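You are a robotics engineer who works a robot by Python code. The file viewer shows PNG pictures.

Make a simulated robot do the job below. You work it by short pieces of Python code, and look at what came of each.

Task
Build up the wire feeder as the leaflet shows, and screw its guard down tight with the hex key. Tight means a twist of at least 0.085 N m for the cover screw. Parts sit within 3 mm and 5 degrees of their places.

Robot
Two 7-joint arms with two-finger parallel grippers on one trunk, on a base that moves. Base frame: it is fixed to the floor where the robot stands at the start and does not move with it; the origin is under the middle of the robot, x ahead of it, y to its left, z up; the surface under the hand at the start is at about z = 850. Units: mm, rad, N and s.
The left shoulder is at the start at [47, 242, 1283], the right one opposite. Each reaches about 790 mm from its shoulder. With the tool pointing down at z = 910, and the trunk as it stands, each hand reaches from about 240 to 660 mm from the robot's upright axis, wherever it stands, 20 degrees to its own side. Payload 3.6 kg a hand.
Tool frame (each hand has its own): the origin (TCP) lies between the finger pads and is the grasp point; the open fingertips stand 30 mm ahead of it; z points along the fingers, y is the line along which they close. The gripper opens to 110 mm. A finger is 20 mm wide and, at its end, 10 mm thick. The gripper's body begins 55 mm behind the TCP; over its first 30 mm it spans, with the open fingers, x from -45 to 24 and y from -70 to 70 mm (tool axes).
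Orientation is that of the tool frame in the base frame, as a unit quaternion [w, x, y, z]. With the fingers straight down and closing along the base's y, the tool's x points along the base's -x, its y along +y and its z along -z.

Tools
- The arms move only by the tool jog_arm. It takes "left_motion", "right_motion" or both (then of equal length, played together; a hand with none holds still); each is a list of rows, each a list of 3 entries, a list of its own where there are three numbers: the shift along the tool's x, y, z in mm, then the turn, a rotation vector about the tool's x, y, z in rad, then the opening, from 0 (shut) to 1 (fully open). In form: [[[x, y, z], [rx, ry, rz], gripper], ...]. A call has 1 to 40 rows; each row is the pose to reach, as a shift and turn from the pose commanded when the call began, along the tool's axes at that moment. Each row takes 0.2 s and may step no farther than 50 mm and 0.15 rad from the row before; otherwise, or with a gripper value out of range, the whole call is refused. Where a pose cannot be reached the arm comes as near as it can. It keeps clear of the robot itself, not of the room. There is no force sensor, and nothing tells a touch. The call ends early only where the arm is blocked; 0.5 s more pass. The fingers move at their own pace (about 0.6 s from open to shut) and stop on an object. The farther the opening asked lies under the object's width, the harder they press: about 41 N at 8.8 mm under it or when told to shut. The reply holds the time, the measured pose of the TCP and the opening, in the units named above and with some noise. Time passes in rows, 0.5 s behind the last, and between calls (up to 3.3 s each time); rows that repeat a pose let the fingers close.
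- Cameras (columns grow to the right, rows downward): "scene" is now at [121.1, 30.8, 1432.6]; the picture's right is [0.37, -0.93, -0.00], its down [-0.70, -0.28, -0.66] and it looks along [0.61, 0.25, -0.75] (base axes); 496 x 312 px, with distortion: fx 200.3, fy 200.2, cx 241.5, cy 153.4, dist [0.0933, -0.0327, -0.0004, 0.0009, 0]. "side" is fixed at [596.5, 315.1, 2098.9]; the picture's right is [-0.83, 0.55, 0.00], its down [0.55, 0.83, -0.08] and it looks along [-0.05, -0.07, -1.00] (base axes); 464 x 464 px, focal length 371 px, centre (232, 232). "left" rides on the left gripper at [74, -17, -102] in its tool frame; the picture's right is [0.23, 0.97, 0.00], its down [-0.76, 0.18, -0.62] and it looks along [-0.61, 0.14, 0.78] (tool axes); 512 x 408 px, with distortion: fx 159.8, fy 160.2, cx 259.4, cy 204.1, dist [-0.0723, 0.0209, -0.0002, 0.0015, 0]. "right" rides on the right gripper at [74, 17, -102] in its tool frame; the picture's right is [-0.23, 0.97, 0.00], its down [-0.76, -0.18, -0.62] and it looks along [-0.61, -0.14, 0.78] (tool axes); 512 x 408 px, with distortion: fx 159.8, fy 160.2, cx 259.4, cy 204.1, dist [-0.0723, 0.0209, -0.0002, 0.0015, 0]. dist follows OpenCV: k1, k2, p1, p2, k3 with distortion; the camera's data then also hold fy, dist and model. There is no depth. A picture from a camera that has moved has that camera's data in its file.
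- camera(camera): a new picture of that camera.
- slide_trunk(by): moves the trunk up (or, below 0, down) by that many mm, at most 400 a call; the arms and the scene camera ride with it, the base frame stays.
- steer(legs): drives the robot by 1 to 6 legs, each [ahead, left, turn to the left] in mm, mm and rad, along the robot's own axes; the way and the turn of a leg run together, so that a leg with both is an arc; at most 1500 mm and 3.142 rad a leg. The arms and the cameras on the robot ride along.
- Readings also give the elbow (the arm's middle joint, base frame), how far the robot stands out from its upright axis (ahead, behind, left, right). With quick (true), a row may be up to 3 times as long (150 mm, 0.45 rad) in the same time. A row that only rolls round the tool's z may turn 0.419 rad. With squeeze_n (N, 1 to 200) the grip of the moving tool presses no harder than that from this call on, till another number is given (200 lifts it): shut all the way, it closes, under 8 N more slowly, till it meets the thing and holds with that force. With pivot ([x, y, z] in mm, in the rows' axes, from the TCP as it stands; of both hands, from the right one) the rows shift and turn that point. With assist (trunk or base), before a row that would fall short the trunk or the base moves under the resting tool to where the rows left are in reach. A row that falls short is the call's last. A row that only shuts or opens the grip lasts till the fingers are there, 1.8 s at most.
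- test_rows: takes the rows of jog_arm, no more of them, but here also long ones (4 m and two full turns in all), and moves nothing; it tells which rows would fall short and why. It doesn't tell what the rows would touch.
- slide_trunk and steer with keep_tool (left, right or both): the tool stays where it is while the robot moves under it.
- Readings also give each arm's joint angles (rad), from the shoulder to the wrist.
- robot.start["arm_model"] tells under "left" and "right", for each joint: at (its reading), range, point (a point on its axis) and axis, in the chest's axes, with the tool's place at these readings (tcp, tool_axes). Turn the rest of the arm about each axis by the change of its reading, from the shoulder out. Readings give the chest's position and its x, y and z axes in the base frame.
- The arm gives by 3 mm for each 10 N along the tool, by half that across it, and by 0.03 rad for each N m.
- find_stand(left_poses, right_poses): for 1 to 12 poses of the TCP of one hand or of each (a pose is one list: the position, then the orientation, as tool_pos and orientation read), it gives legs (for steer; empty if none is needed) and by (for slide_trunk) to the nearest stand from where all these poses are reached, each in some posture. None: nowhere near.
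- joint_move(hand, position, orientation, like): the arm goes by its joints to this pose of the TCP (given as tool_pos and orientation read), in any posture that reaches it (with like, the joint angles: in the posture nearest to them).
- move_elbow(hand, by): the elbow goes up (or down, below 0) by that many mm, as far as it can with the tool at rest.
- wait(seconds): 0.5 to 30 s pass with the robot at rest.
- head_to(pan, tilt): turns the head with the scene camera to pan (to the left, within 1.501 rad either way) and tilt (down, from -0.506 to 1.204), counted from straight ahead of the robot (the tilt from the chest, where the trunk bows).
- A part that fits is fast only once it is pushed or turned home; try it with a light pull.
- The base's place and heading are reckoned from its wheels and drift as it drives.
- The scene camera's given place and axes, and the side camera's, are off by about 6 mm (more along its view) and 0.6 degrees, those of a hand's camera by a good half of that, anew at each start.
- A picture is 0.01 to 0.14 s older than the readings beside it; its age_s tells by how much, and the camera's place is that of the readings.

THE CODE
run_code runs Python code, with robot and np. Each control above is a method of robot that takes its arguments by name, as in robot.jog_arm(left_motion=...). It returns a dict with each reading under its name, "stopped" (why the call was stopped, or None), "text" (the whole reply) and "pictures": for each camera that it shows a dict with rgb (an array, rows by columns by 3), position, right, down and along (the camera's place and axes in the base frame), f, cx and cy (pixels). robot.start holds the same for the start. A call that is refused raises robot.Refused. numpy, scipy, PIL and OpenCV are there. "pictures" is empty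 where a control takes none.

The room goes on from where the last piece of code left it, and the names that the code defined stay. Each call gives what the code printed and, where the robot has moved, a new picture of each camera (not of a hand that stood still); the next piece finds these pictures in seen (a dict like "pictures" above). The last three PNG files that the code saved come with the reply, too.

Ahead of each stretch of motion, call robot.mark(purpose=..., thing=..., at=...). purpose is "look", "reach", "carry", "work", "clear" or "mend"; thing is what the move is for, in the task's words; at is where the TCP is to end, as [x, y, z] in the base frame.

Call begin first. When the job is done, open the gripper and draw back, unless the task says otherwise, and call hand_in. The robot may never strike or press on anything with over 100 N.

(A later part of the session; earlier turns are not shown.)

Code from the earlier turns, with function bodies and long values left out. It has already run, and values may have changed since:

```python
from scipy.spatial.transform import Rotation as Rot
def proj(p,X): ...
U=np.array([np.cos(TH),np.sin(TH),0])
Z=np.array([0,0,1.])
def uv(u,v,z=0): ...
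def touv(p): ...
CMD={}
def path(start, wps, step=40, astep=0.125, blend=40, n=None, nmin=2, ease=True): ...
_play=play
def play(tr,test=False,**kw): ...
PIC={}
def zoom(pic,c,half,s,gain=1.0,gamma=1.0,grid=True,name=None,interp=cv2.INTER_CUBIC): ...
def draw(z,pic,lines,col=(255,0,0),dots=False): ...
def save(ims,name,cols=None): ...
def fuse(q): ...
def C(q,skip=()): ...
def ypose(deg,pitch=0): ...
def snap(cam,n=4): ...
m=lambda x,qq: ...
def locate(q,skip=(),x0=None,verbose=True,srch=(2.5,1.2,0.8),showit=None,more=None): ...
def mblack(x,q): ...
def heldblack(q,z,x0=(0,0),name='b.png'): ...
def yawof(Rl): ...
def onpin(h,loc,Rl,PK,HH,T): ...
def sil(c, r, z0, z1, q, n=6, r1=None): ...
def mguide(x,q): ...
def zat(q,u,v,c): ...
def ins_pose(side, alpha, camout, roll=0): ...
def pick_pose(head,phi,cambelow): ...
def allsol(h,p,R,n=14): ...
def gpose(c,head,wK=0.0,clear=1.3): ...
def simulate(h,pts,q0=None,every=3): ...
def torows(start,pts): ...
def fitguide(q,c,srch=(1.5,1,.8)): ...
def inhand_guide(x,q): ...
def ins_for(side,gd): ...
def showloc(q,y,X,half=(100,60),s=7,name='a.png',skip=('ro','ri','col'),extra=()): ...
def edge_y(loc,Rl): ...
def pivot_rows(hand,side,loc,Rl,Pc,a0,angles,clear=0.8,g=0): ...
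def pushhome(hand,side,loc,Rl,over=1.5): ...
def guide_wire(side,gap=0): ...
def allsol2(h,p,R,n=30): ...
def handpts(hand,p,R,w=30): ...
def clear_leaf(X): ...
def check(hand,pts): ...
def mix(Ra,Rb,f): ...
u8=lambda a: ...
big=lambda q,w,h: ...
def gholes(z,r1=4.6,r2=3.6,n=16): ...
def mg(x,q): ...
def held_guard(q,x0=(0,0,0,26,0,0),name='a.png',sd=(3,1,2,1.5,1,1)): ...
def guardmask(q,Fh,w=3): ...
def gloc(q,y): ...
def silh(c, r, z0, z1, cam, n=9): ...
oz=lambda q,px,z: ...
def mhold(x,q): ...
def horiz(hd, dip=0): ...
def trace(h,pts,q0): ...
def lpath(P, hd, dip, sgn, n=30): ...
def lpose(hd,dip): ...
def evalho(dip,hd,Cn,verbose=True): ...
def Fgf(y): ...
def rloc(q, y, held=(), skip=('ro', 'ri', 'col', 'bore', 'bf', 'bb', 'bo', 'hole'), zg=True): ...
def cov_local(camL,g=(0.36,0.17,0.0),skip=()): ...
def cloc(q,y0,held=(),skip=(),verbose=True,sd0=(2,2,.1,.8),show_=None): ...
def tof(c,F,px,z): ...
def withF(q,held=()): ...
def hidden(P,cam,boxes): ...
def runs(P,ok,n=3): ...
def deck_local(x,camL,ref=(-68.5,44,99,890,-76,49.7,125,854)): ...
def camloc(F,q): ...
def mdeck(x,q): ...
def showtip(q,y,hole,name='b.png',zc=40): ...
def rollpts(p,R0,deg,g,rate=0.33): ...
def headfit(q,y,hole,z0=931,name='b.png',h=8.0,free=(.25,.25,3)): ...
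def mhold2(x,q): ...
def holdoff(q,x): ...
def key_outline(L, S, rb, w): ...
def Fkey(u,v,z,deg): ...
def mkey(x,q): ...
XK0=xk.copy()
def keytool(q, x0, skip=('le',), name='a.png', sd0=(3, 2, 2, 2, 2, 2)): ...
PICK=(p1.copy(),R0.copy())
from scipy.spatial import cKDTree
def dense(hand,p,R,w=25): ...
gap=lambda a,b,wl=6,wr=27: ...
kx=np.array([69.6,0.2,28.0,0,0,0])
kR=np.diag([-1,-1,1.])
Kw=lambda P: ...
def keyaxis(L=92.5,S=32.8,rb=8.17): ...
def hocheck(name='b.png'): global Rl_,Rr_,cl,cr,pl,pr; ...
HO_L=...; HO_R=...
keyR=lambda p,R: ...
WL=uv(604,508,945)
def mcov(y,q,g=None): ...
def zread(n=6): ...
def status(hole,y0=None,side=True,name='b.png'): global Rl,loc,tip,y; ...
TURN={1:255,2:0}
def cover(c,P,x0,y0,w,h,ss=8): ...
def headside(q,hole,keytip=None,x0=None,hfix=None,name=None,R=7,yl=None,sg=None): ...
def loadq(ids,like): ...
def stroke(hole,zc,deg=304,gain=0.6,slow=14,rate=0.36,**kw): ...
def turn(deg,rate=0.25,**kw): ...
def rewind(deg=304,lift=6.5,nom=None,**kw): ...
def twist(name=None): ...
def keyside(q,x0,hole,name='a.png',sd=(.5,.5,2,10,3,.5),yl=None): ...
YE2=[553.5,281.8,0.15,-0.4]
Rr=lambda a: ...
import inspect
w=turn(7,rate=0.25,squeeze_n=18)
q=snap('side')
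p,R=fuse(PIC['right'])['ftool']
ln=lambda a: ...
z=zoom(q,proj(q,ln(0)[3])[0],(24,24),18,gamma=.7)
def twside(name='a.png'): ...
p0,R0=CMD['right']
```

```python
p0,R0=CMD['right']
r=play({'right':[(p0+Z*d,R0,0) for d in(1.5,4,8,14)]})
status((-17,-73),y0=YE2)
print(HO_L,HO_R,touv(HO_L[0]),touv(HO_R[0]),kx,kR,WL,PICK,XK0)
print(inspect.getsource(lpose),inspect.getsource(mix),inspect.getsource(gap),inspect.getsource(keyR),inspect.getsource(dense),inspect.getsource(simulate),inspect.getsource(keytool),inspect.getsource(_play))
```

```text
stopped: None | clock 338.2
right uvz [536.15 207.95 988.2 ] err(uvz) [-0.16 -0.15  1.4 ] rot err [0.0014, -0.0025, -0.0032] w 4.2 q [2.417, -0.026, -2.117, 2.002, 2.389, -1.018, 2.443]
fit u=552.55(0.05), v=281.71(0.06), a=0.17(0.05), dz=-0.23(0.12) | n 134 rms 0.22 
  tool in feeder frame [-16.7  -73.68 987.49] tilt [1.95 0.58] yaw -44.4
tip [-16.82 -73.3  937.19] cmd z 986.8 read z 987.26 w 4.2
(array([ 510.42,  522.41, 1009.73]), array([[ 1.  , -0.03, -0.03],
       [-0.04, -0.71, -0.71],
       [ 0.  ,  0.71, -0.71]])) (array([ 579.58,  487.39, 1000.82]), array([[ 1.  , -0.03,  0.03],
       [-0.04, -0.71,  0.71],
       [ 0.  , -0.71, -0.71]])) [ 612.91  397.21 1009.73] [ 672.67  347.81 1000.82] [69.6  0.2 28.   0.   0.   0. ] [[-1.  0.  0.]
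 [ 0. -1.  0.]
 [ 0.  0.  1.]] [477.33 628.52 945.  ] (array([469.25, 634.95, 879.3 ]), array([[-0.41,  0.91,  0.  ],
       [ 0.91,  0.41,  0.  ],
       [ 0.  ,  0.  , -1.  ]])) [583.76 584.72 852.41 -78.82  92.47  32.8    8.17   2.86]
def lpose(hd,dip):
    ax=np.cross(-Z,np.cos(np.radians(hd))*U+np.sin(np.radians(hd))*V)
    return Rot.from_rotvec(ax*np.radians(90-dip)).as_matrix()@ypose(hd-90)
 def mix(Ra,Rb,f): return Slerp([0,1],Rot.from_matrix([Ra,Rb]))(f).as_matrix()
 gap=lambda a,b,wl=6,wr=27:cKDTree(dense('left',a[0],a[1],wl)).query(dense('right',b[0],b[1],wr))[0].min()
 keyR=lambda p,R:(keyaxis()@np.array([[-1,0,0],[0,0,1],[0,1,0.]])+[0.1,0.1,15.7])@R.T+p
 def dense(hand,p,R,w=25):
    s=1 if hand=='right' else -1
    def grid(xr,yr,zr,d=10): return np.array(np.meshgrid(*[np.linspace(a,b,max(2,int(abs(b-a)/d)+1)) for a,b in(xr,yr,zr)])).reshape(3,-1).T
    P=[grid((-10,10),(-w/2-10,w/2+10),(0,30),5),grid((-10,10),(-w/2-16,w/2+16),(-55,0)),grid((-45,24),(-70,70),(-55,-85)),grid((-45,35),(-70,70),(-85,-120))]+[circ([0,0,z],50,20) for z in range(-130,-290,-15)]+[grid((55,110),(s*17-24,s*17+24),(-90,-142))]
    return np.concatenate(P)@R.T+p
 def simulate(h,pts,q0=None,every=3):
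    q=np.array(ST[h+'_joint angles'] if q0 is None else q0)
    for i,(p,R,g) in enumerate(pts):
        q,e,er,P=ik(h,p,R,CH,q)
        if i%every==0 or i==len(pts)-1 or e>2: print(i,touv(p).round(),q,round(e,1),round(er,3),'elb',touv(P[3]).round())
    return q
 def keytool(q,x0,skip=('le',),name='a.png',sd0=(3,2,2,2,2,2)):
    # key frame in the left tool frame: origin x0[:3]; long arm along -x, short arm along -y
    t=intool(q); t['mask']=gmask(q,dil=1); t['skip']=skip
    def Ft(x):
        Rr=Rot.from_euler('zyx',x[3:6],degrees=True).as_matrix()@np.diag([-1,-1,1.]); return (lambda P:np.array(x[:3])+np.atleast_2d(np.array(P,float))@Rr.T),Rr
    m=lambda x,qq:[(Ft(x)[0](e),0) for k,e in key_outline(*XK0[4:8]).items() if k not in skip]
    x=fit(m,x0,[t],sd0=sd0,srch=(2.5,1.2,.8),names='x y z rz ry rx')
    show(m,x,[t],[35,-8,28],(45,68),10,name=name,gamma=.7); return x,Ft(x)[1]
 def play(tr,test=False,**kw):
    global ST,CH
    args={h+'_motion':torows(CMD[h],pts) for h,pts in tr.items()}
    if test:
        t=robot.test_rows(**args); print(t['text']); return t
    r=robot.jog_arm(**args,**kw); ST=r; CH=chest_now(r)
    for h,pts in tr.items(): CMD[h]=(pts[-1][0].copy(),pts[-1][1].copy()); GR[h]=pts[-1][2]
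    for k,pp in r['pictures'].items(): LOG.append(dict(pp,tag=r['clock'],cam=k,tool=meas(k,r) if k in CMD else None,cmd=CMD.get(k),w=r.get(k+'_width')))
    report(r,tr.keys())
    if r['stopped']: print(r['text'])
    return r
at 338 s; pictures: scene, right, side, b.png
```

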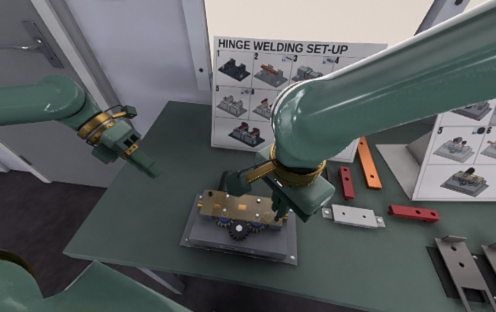

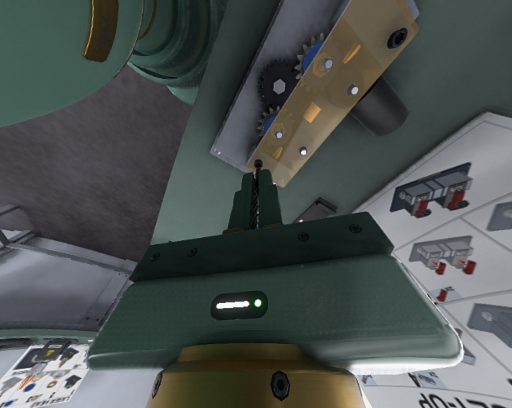

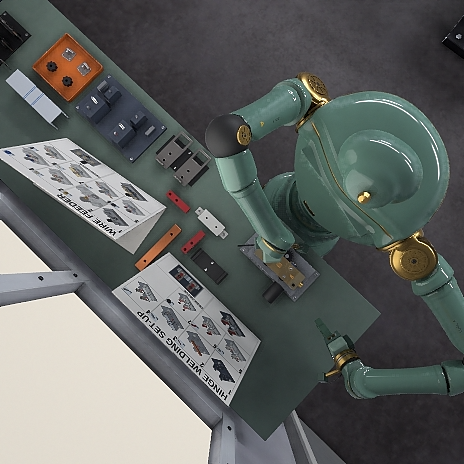

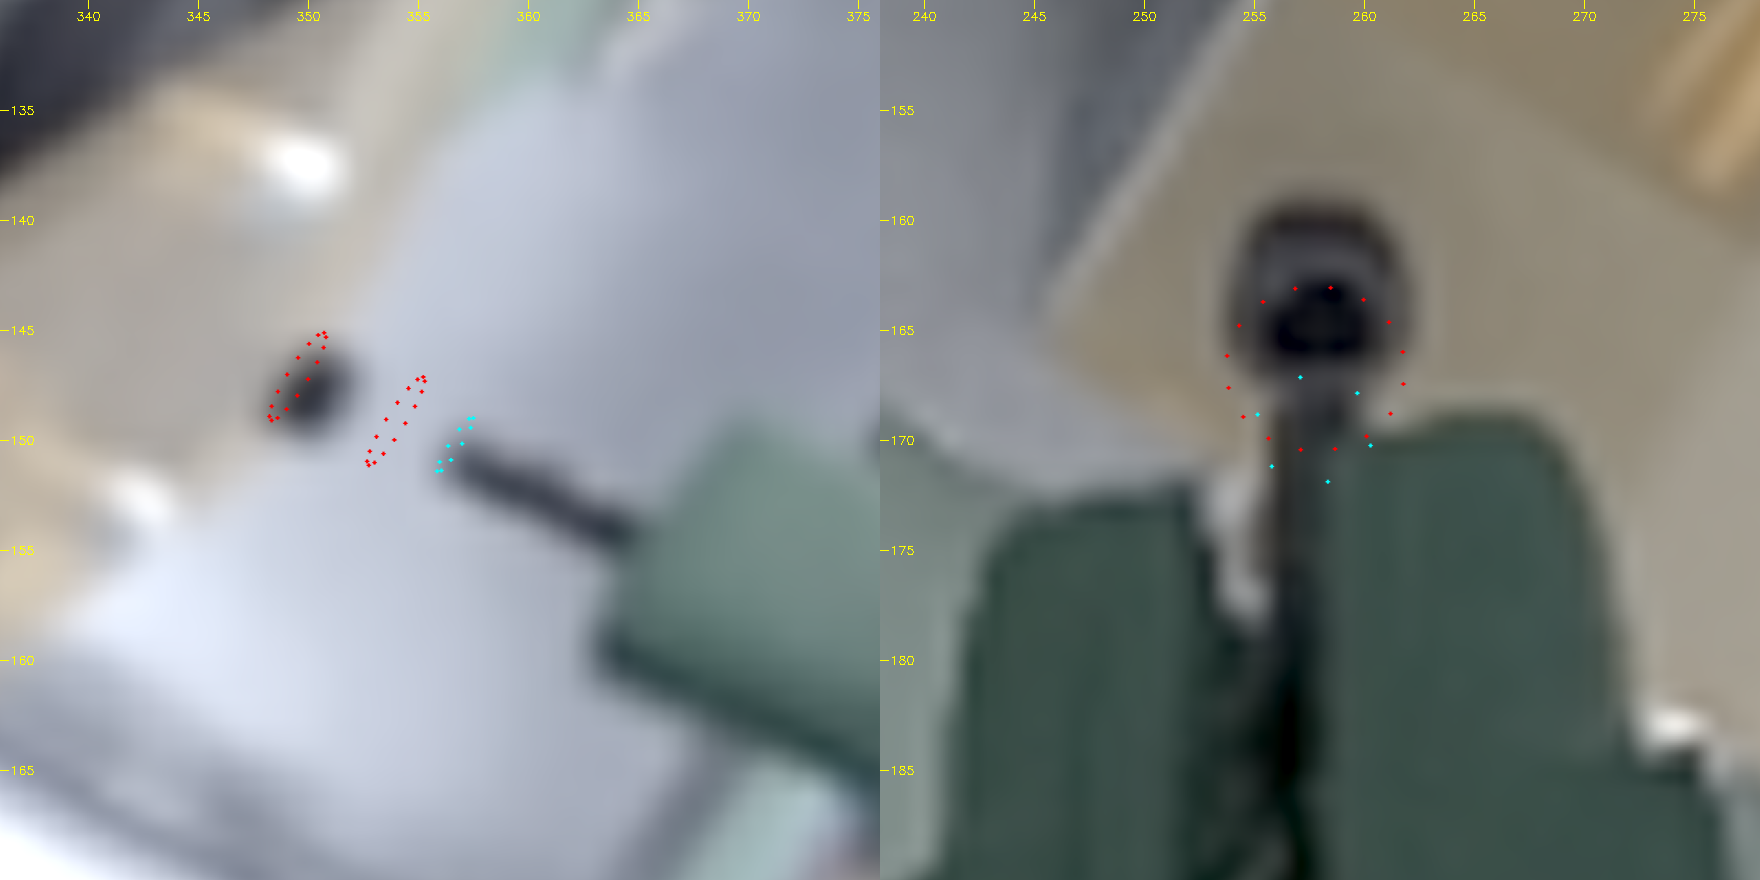

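```python
keyR=lambda p,R:(keyaxis()@np.array([[-1,0,0],[0,0,1],[0,1,0.]])+[0.4,0.1,17.5])@R.T+p
pR=HO_R[0]-HO_R[1][:,2]*1.9; RR=HO_R[1]
pLpre=HO_L[0]-HO_L[1][:,2]*24
p0,R0=CMD['right']
Rv=ypose(165); lean=RR@Rv.T; lv=Rot.from_matrix(lean).as_rotvec()
Ly=lambda yaw,f:Rot.from_rotvec(lv*f).as_matrix()@ypose(yaw)
wr=[(uv(548,232,1004),Ly(5,0),0),(uv(575,275,1012),Ly(75,.15),0),(uv(620,325,1010),Ly(135,.55),0),(pR,RR,0)]
PR=path((p0,R0,0),wr,step=40,astep=0.14,blend=80)
n=len(PR); print(n)
l0=CMD['left']
k=12
PL=[(l0[0],l0[1],0.17)]*(n-k)+path((l0[0],l0[1],0.17),[(pLpre-HO_L[1][:,2]*40,HO_L[1],0.17),(pLpre,HO_L[1],0.17)],n=k,blend=40)
check('right',PR)
print('gap',[round(gap(a,b,19,5)) for a,b in zip(PL,PR)])
print('key-left',[round(cKDTree(dense('left',a[0],a[1],19)).query(keyR(b[0],b[1]))[0].min()) for a,b in zip(PL,PR)])
print('key lowest',[round(keyR(b[0],b[1])[:,2].min()) for b in PR])
print('key max u',[round((keyR(b[0],b[1])@U).max()) for b in PR])
simulate('right',PR); simulate('left',PL,every=6)
t=play({'right':PR,'left':PL},test=True)
```

```text
30
leaflet [232, 234, 238, 241, 243, 246, 243, 239, 234, 230, 225, 221, 218, 216, 214, 211, 208, 203, 197, 192, 187, 183, 179, 175, 167, 154, 140, 125, 113, 108]
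lowest [958, 961, 964, 966, 969, 971, 973, 974, 975, 976, 977, 977, 978, 979, 980, 980, 980, 979, 977, 976, 975, 974, 973, 971, 969, 967, 966, 964, 964, 963] max u 763
gap [217, 217, 214, 212, 207, 198, 190, 185, 180, 177, 176, 176, 177, 180, 183, 186, 183, 177, 163, 141, 120, 102, 85, 74, 68, 59, 51, 49, 42, 38]
key-left [270, 266, 262, 258, 254, 249, 237, 222, 207, 192, 178, 165, 153, 142, 133, 127, 121, 118, 109, 93, 79, 67, 59, 55, 53, 53, 49, 37, 27, 23]
key lowest [938, 941, 943, 946, 949, 951, 953, 954, 956, 956, 957, 958, 959, 960, 961, 961, 962, 962, 962, 962, 963, 963, 964, 964, 964, 964, 965, 966, 966, 967]
key max u [608, 617, 624, 631, 635, 639, 641, 641, 640, 638, 635, 630, 624, 617, 609, 602, 595, 589, 596, 602, 608, 614, 620, 627, 637, 647, 659, 671, 679, 682]
0 [537. 210. 988.] [ 2.4  -0.02 -2.1   1.99  2.39 -1.04  2.39] 0.1 0.0 elb [ 475.  -17. 1347.]
3 [543. 221. 996.] [ 2.32 -0.   -2.01  1.95  2.37 -1.19  2.07] 0.0 0.0 elb [ 486.  -25. 1328.]
6 [ 549.  233. 1003.] [ 2.24  0.01 -1.92  1.9   2.35 -1.31  1.75] 0.0 0.0 elb [ 497.  -29. 1308.]
9 [ 557.  246. 1007.] [ 2.15  0.01 -1.84  1.86  2.3  -1.4   1.42] 0.0 0.0 elb [ 507.  -31. 1286.]
12 [ 566.  260. 1009.] [ 2.06  0.01 -1.75  1.82  2.25 -1.49  1.06] 0.0 0.0 elb [ 516.  -33. 1260.]
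15 [ 576.  275. 1011.] [ 1.96  0.   -1.67  1.77  2.2  -1.56  0.7 ] 0.0 0.0 elb [ 523.  -32. 1234.]
18 [ 591.  293. 1011.] [ 1.85  0.   -1.58  1.75  2.07 -1.58  0.32] 0.0 0.0 elb [ 529.  -33. 1202.]
21 [ 607.  311. 1011.] [ 1.73  0.   -1.49  1.71  1.94 -1.57 -0.1 ] 0.0 0.0 elb [ 531.  -33. 1165.]
24 [ 629.  328. 1008.] [ 1.59  0.   -1.39  1.66  1.81 -1.51 -0.57] 0.0 0.0 elb [ 528.  -33. 1125.]
27 [ 661.  342. 1004.] [ 1.42  0.01 -1.28  1.6   1.64 -1.35 -1.11] 0.0 0.0 elb [ 517.  -36. 1076.]
29 [ 672.  347. 1002.] [ 1.37  0.01 -1.24  1.56  1.62 -1.28 -1.32] 0.0 0.0 elb [ 513.  -34. 1062.]
0 [604. 508. 945.] [ 1.29  1.65 -1.45  2.07  2.63 -1.27 -2.72] 0.0 0.0 elb [ 405.  784. 1167.]
6 [604. 508. 945.] [ 1.29  1.65 -1.45  2.07  2.63 -1.27 -2.72] 0.0 0.0 elb [ 405.  784. 1167.]
12 [604. 508. 945.] [ 1.29  1.65 -1.45  2.07  2.63 -1.27 -2.72] 0.0 0.0 elb [ 405.  784. 1167.]
18 [605. 504. 952.] [ 1.3   1.65 -1.43  2.08  2.63 -1.28 -2.69] 0.1 0.0 elb [ 406.  784. 1167.]
24 [ 621.  454. 1034.] [ 1.44  1.54 -1.26  2.13  2.68 -1.42 -2.31] 0.0 0.0 elb [ 437.  774. 1163.]
29 [ 617.  414. 1027.] [ 1.44  1.44 -1.27  2.18  2.56 -1.32 -2.22] 0.0 0.0 elb [ 463.  763. 1154.]
every row is in reach
at 338 s; pictures: scene, side
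```

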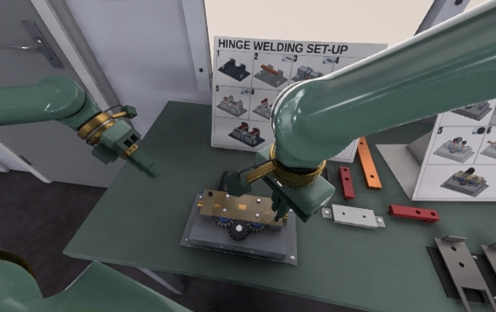

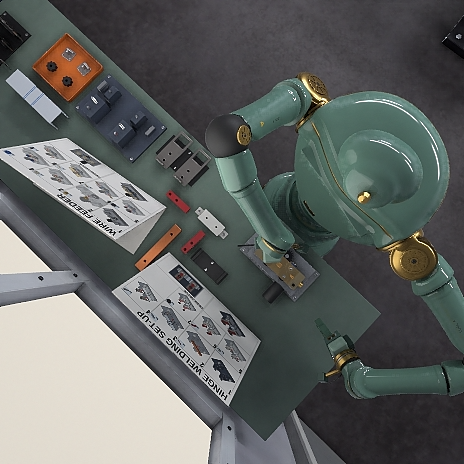

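```python
PL=[(l0[0],l0[1],0.17)]*(n-k)+path((l0[0],l0[1],0.17),[(pLpre-HO_L[1][:,2]*18,HO_L[1],0.17),(pLpre,HO_L[1],0.17)],n=k,blend=40)
g1=[gap(a,b,19,5) for a,b in zip(PL,PR)]; g2=[cKDTree(dense('left',a[0],a[1],19)).query(keyR(b[0],b[1]))[0].min() for a,b in zip(PL,PR)]
print(np.round(g1[-12:]),np.round(g2[-12:]))
assert min(g1)>30 and min(g2)>18
robot.mark(purpose="carry",thing="hex key to the left hand, to be laid back",at=[float(v) for v in pR])
r=play({'right':PR,'left':PL})
# where is the key, seen from the left hand?
cl=C(PIC['left']); cr=C(PIC['right']); pl,Rl_=cl['ftool']; pr,Rr_=cr['ftool']
K=keyR(pr,Rr_); Kt=(K-pl)@Rl_
cn=(np.array([0.4,0.1,17.5])@Rr_.T+pr-pl)@Rl_; en=(np.array([0.4-92.5,0.1,17.5])@Rr_.T+pr-pl)@Rl_; tp=(np.array([0.4,0.1,50.3])@Rr_.T+pr-pl)@Rl_
print('corner',cn,'end',en,'tip',tp)
z2=zoom(cl,proj(cl,K.mean(0))[0],(50,65),11,gamma=.7); draw(z2,cl,[K],dots=True,col=(0,255,255)); save([z2],'b.png')
```

```text
[163. 142. 121. 101.  84.  69.  58.  51.  49.  47.  41.  38.] [109.  96.  82.  71.  61.  53.  44.  37.  36.  34.  26.  23.]
stopped: None | clock 344.5
right uvz [ 672.82  347.49 1002.5 ] err(uvz) [0.5  0.97 0.34] rot err [-0.0014, -0.0021, -0.0022] w 4.2 q [1.377, 0.012, -1.25, 1.566, 1.623, -1.278, -1.319]
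left uvz [ 617.25  415.59 1026.2 ] err(uvz) [-0.05  1.99 -0.5 ] rot err [-0.0004, 0.0036, 0.0015] w 18.4 q [1.415, 1.445, -1.25, 2.185, 2.559, -1.323, -2.213]
corner [71.4   2.15 52.84] end [-21.1    1.52  52.97] tip [ 71.62 -30.65  52.9 ]
at 345 s; pictures: scene, right, left, side, b.png
```

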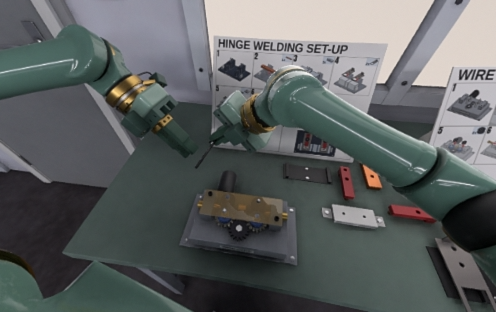

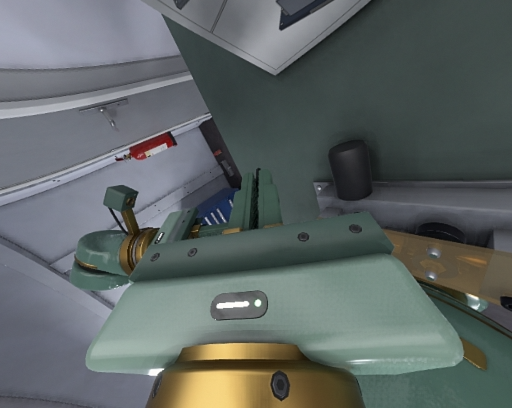

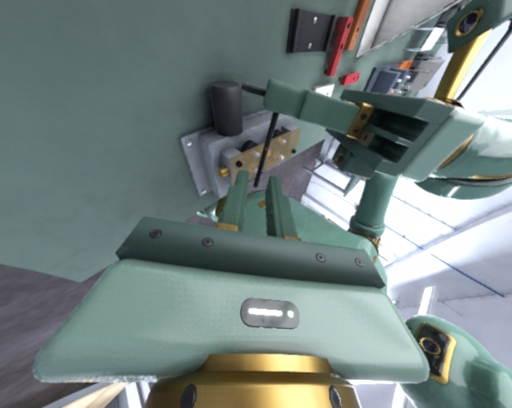

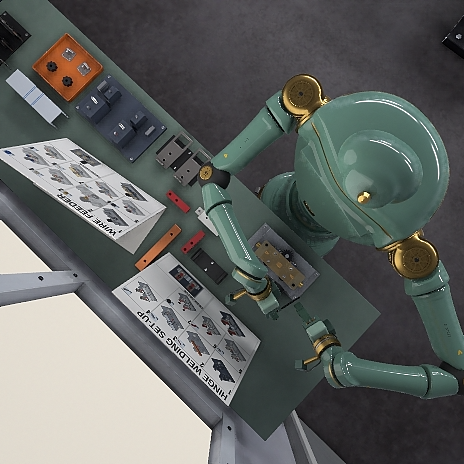

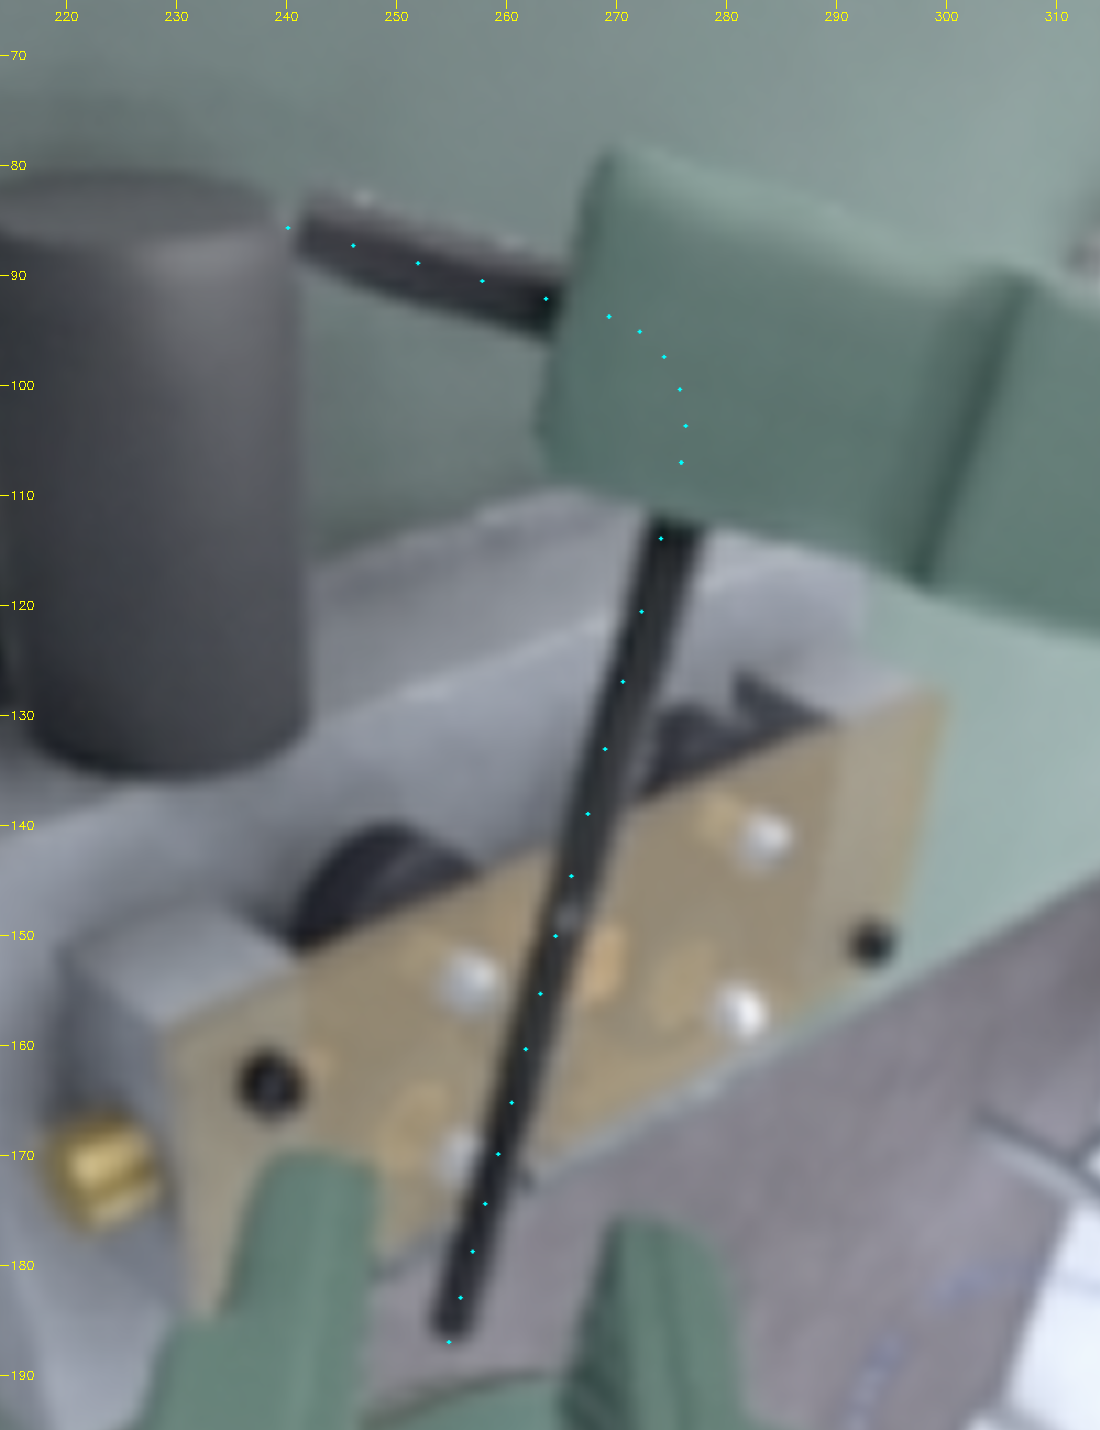

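```python
p0,R0=CMD['left']; pL=p0+R0@np.array([0,1.8,25.4])
robot.mark(purpose="reach",thing="hex key (from the right hand)",at=[float(v) for v in pL])
r=play({'left':[(p0+(pL-p0)*f,R0,0.17) for f in(.3,.7,.92,1)]})
def keyinleft(name='b.png'):
    global cl,cr,pl,pr,Rl_,Rr_,cn,en,tp
    cl=C(PIC['left']); cr=C(snap('right')); pl,Rl_=cl['ftool']; pr,Rr_=cr['ftool']
    K=keyR(pr,Rr_); f=lambda P:(np.array(P)@Rr_.T+pr-pl)@Rl_
    cn,en,tp=f([0.4,0.1,17.5]),f([0.4-92.5,0.1,17.5]),f([0.4,0.1,50.3]); print('corner',cn,'end',en,'tip',tp)
    z2=zoom(cl,proj(cl,K.mean(0))[0]+[0,15],(50,65),11,gamma=.7); draw(z2,cl,[K],dots=True,col=(0,255,255)); save([z2],name)
keyinleft()
```

```text
stopped: None | clock 345.7
left uvz [ 612.1   396.87 1009.4 ] err(uvz) [-0.22  1.85 -0.61] rot err [-0.003, 0.0037, 0.0015] w 18.4 q [1.381, 1.398, -1.267, 2.21, 2.466, -1.243, -2.197]
corner [71.01  1.38 27.34] end [-21.49   0.58  27.75] tip [ 71.29 -31.42  27.37]
at 346 s; pictures: scene, left, side, b.png
```

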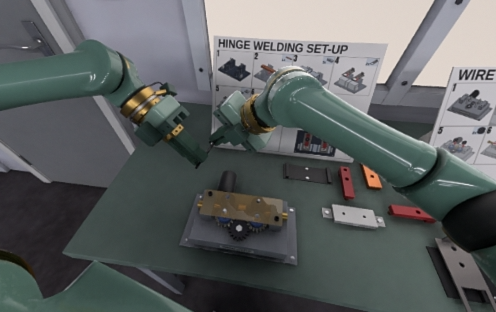

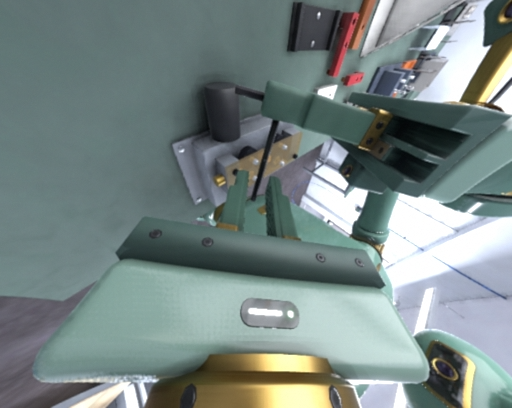

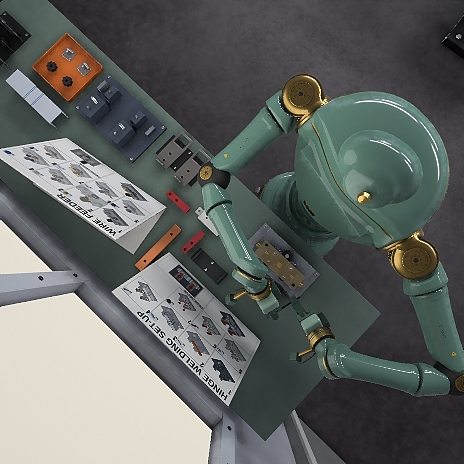

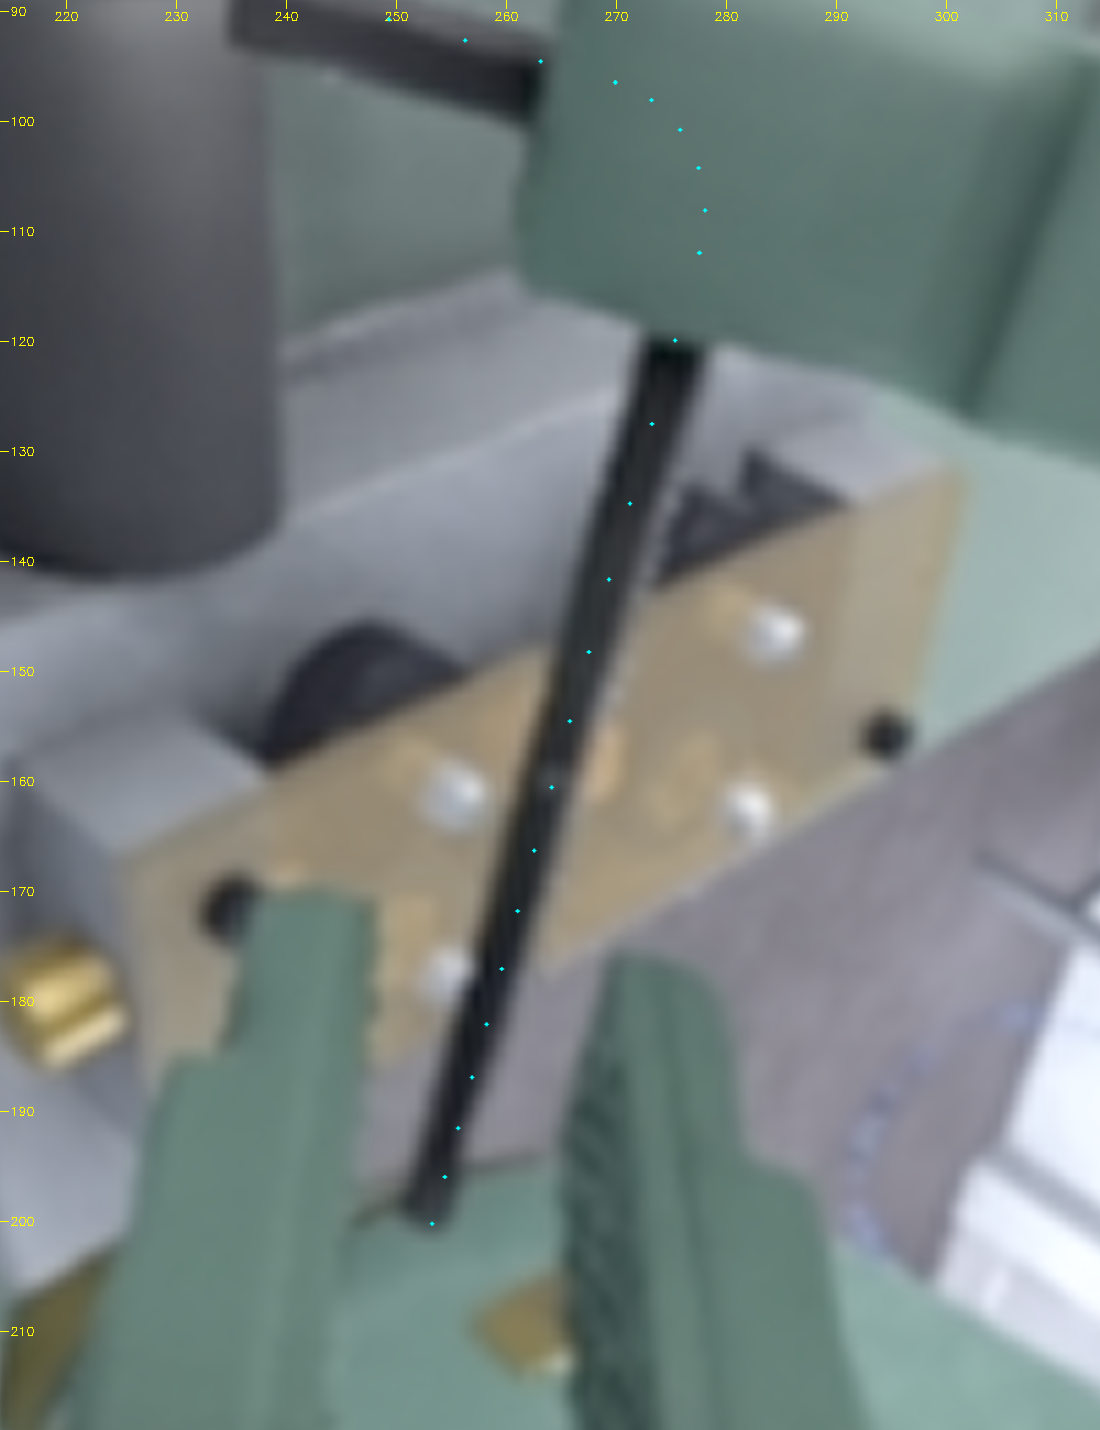

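```python
p0,R0=CMD['left']
r=play({'left':[(p0,R0,0)]},squeeze_n=25)
keyinleft()
q=snap('scene'); K=keyR(pr,Rr_)
z=zoom(q,proj(q,pl+Rl_[:,2]*28)[0],(22,22),20,gamma=.7); save([z],'a.png')
```

```text
stopped: None | clock 346.7
left uvz [ 612.09  397.28 1009.7 ] err(uvz) [-0.23  2.26 -0.31] rot err [-0.0006, -0.0031, -0.0043] w 4.5 q [1.379, 1.401, -1.265, 2.211, 2.466, -1.244, -2.204]
corner [71.12  0.3  27.47] end [-21.38   0.54  27.68] tip [ 71.04 -32.5   27.58]
at 347 s; pictures: scene, left, side, b.png, a.png
```

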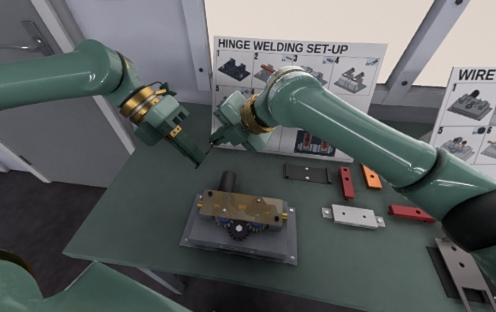

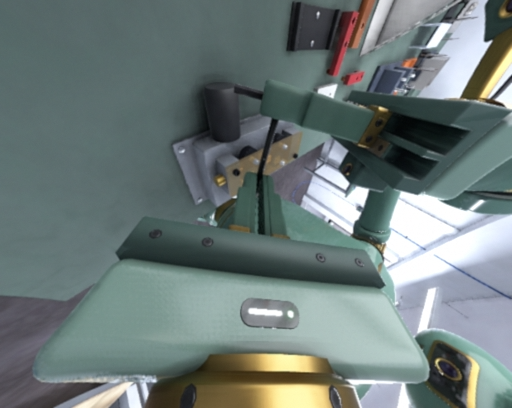

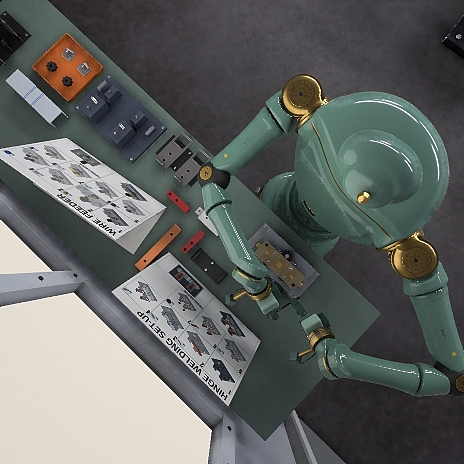

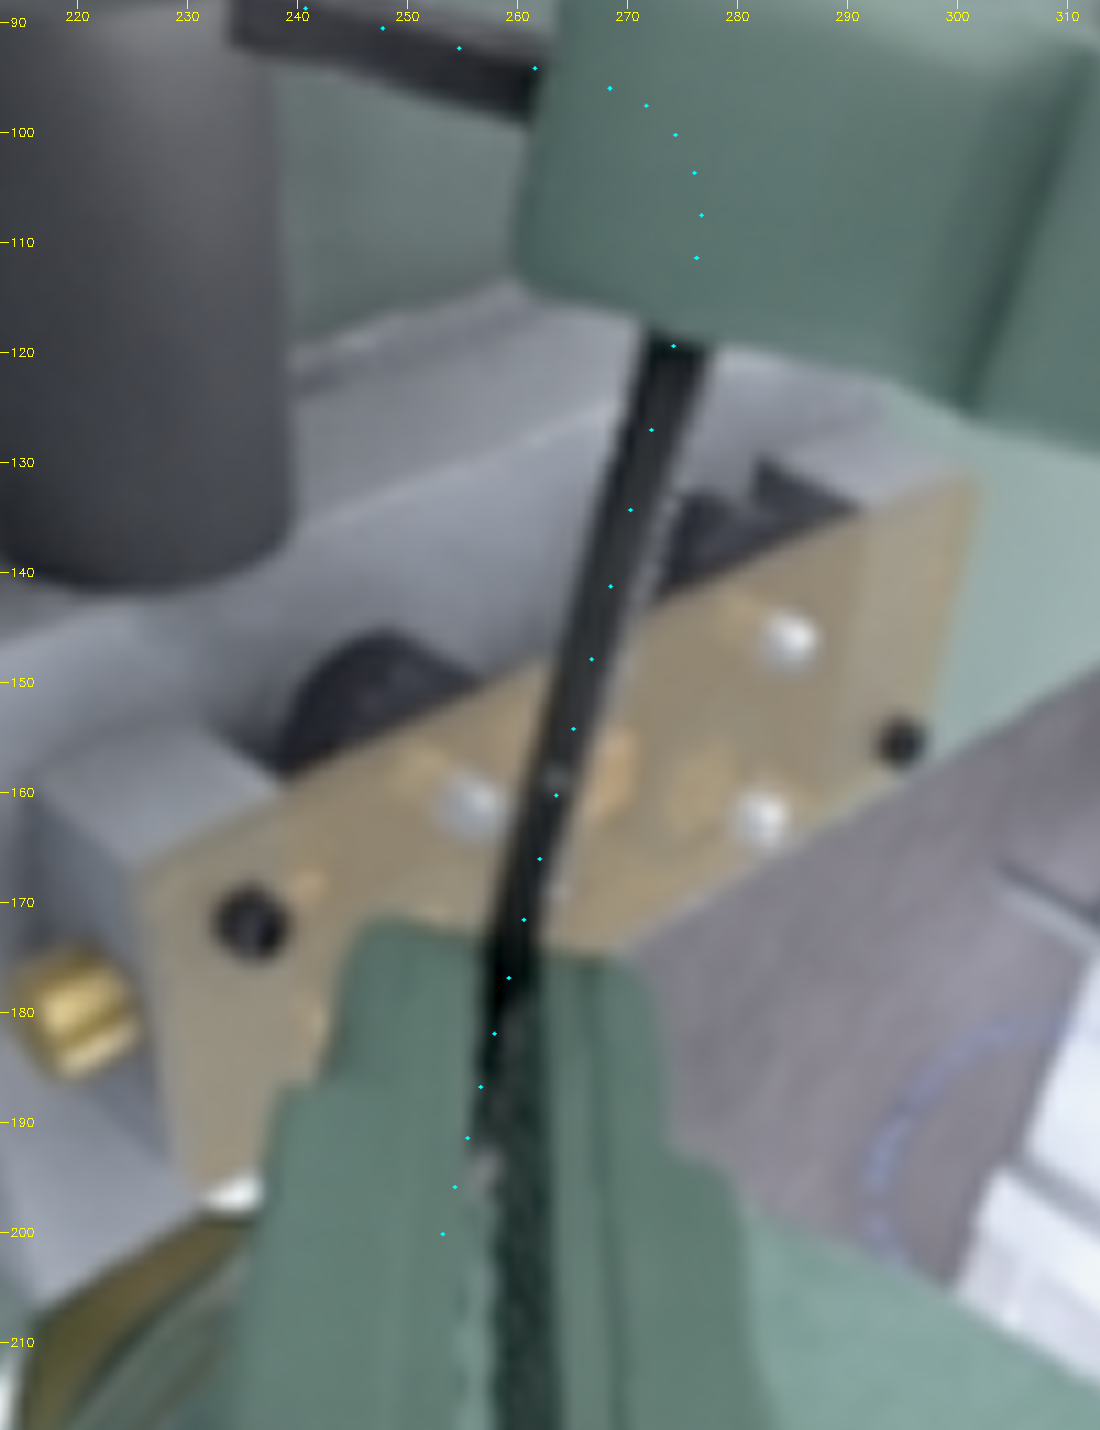

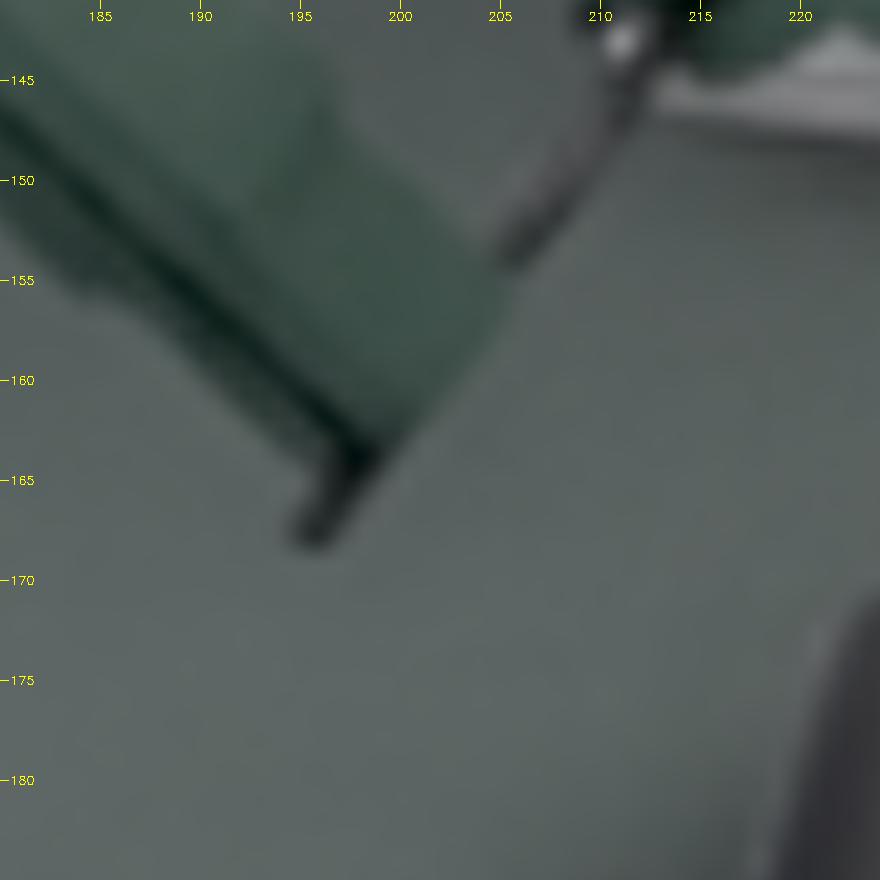

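```python
p0,R0=CMD['right']; l0=CMD['left']; zr=R0[:,2]
Rend=Ly(165,0.25); pend=uv(590,150,1075)
PR=[(p0,R0,0.2),(p0-zr*6,R0,0.2),(p0-zr*22,R0,0.22)]
PR+=path(PR[-1],[(p0-zr*75,R0,0.3),(pend,Rend,0.5)],step=30,blend=50)
pk=PICK[0]-PICK[1][:,0]*1.4
PL=[(l0[0],l0[1],0)]*5+path((l0[0],l0[1],0),[(uv(612,455,1000),mix(PICK[1],l0[1],0.6),0),(pk+Z*60,PICK[1],0),(pk+Z*14,PICK[1],0)],step=30,astep=0.12,blend=50)
n=max(len(PR),len(PL)); PR+= [PR[-1]]*(n-len(PR)); print(n,len(PL))
keyL=lambda p,R:(np.array([71,.3,27.5])+keyaxis()@kR.T)@R.T+p
check('right',PR); check('left',PL)
print('gap',[round(gap(a,b,5,25)) for a,b in zip(PL,PR)])
print('key lowest',[round(keyL(a[0],a[1])[:,2].min()) for a in PL])
print('key end',touv(keyL(*PL[-1][:2])[0]),touv(keyL(*PL[-1][:2])[-1]))
simulate('right',PR,every=4); simulate('left',PL,every=4)
t=play({'right':PR,'left':PL},test=True)
```

```text
27 27
leaflet [108, 111, 119, 125, 138, 152, 165, 179, 192, 204, 214, 221, 224, 224, 224, 224, 224, 224, 224, 224, 224, 224, 224, 224, 224, 224, 224]
lowest [963, 968, 979, 988, 1005, 1016, 1021, 1024, 1028, 1032, 1036, 1039, 1041, 1041, 1041, 1041, 1041, 1041, 1041, 1041, 1041, 1041, 1041, 1041, 1041, 1041, 1041] max u 763
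leaflet [122, 122, 122, 122, 122, 123, 127, 133, 139, 147, 154, 159, 165, 171, 175, 172, 169, 166, 164, 162, 161, 160, 160, 157, 148, 138, 134]
lowest [971, 971, 971, 971, 971, 970, 968, 967, 965, 964, 963, 961, 959, 955, 951, 946, 942, 937, 933, 928, 924, 919, 915, 909, 891, 872, 863] max u 751
gap [13, 15, 27, 38, 58, 74, 97, 124, 142, 159, 178, 194, 204, 210, 217, 224, 232, 240, 247, 254, 254, 253, 252, 250, 249, 249, 249]
key lowest [968, 968, 968, 968, 968, 966, 962, 958, 955, 952, 950, 948, 945, 941, 937, 933, 929, 926, 923, 920, 918, 916, 914, 911, 894, 874, 866]
key end [552.15 578.02 865.8 ] [602.27 493.64 865.8 ]
0 [ 672.  347. 1002.] [ 1.37  0.01 -1.25  1.57  1.62 -1.28 -1.32] 0.0 0.0 elb [ 514.  -35. 1063.]
4 [ 661.  305. 1044.] [ 1.45  0.13 -1.2   1.71  1.74 -1.35 -1.25] 0.0 0.0 elb [ 513.  -74. 1086.]
8 [ 622.  218. 1066.] [ 1.68  0.31 -1.28  1.86  2.08 -1.64 -1.07] 0.0 0.0 elb [ 503. -127. 1157.]
12 [ 590.  150. 1075.] [ 1.87  0.42 -1.4   1.94  2.36 -1.86 -0.96] 0.1 0.0 elb [ 484. -154. 1210.]
16 [ 590.  150. 1075.] [ 1.87  0.42 -1.4   1.94  2.36 -1.86 -0.96] 0.1 0.0 elb [ 484. -154. 1210.]
20 [ 590.  150. 1075.] [ 1.87  0.42 -1.4   1.94  2.36 -1.86 -0.96] 0.1 0.0 elb [ 484. -154. 1210.]
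24 [ 590.  150. 1075.] [ 1.87  0.42 -1.4   1.94  2.36 -1.86 -0.96] 0.1 0.0 elb [ 484. -154. 1210.]
26 [ 590.  150. 1075.] [ 1.87  0.42 -1.4   1.94  2.36 -1.86 -0.96] 0.1 0.0 elb [ 484. -154. 1210.]
0 [ 612.  395. 1010.] [ 1.38  1.4  -1.26  2.21  2.47 -1.25 -2.19] 0.0 0.0 elb [ 474.  757. 1145.]
4 [ 612.  395. 1010.] [ 1.38  1.4  -1.26  2.21  2.47 -1.25 -2.19] 0.0 0.0 elb [ 474.  757. 1145.]
8 [ 612.  423. 1005.] [ 1.41  1.52 -1.28  2.31  2.3  -1.19 -1.78] 0.0 0.0 elb [ 443.  772. 1159.]
12 [611. 454. 998.] [ 1.43  1.59 -1.27  2.39  2.13 -1.26 -1.23] 0.0 0.0 elb [ 422.  779. 1167.]
16 [607. 476. 979.] [ 1.41  1.59 -1.28  2.45  1.99 -1.41 -0.64] 0.0 0.0 elb [ 423.  779. 1165.]
20 [602. 497. 957.] [ 1.39  1.53 -1.3   2.45  1.97 -1.64 -0.08] 0.0 0.0 elb [ 440.  773. 1158.]
24 [598. 515. 921.] [ 1.34  1.46 -1.37  2.39  1.94 -1.77  0.33] 0.0 0.0 elb [ 457.  765. 1146.]
26 [598. 515. 893.] [ 1.27  1.44 -1.41  2.36  1.82 -1.68  0.3 ] 0.0 0.0 elb [ 460.  763. 1138.]
every row is in reach
at 347 s; pictures: scene, side
```

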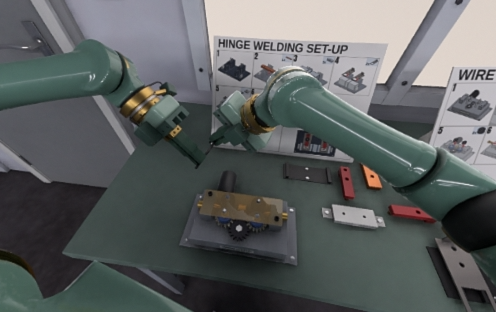

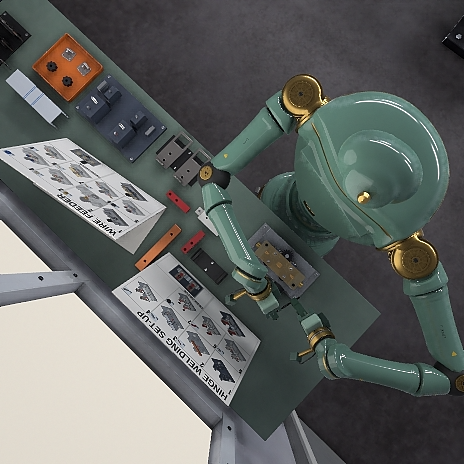

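```python
robot.mark(purpose="carry",thing="hex key back to its place on the table",at=[float(v) for v in pk])
r=play({'right':PR,'left':PL})
kx2,kR2=keytool(PIC['left'],[71,.3,27.5,0,0,0],name='b.png')
pl,Rl_=C(PIC['left'])['ftool']; K=(np.array(kx2[:3])+keyaxis()@kR2.T)@Rl_.T+pl; print(touv(K[0]),touv(K[6]),touv(K[-1]))
```

```text
stopped: None | clock 352.9
right uvz [ 589.66  148.92 1076.4 ] err(uvz) [-0.34 -1.08  1.4 ] rot err [0.004, 0.002, -0.0022] w 54.2 q [1.883, 0.421, -1.412, 1.946, 2.36, -1.848, -0.967]
left uvz [598.16 516.78 893.5 ] err(uvz) [0.36 2.11 0.2 ] rot err [0.0, 0.0, 0.0004] w 4.5 q [1.347, 1.45, -1.485, 2.368, 1.824, -1.67, 0.293]
fit x=70.26(0.09), y=-0.01(0.11), z=26.12(0.86), rz=-0.19(0.28), ry=15.18(2.62), rx=-4.64(1.09) | n 51 rms 0.15 
[552.06 578.76 864.8 ] [576.13 583.61 866.82] [603.68 498.06 843.45]
at 353 s; pictures: scene, right, left, side, b.png
```

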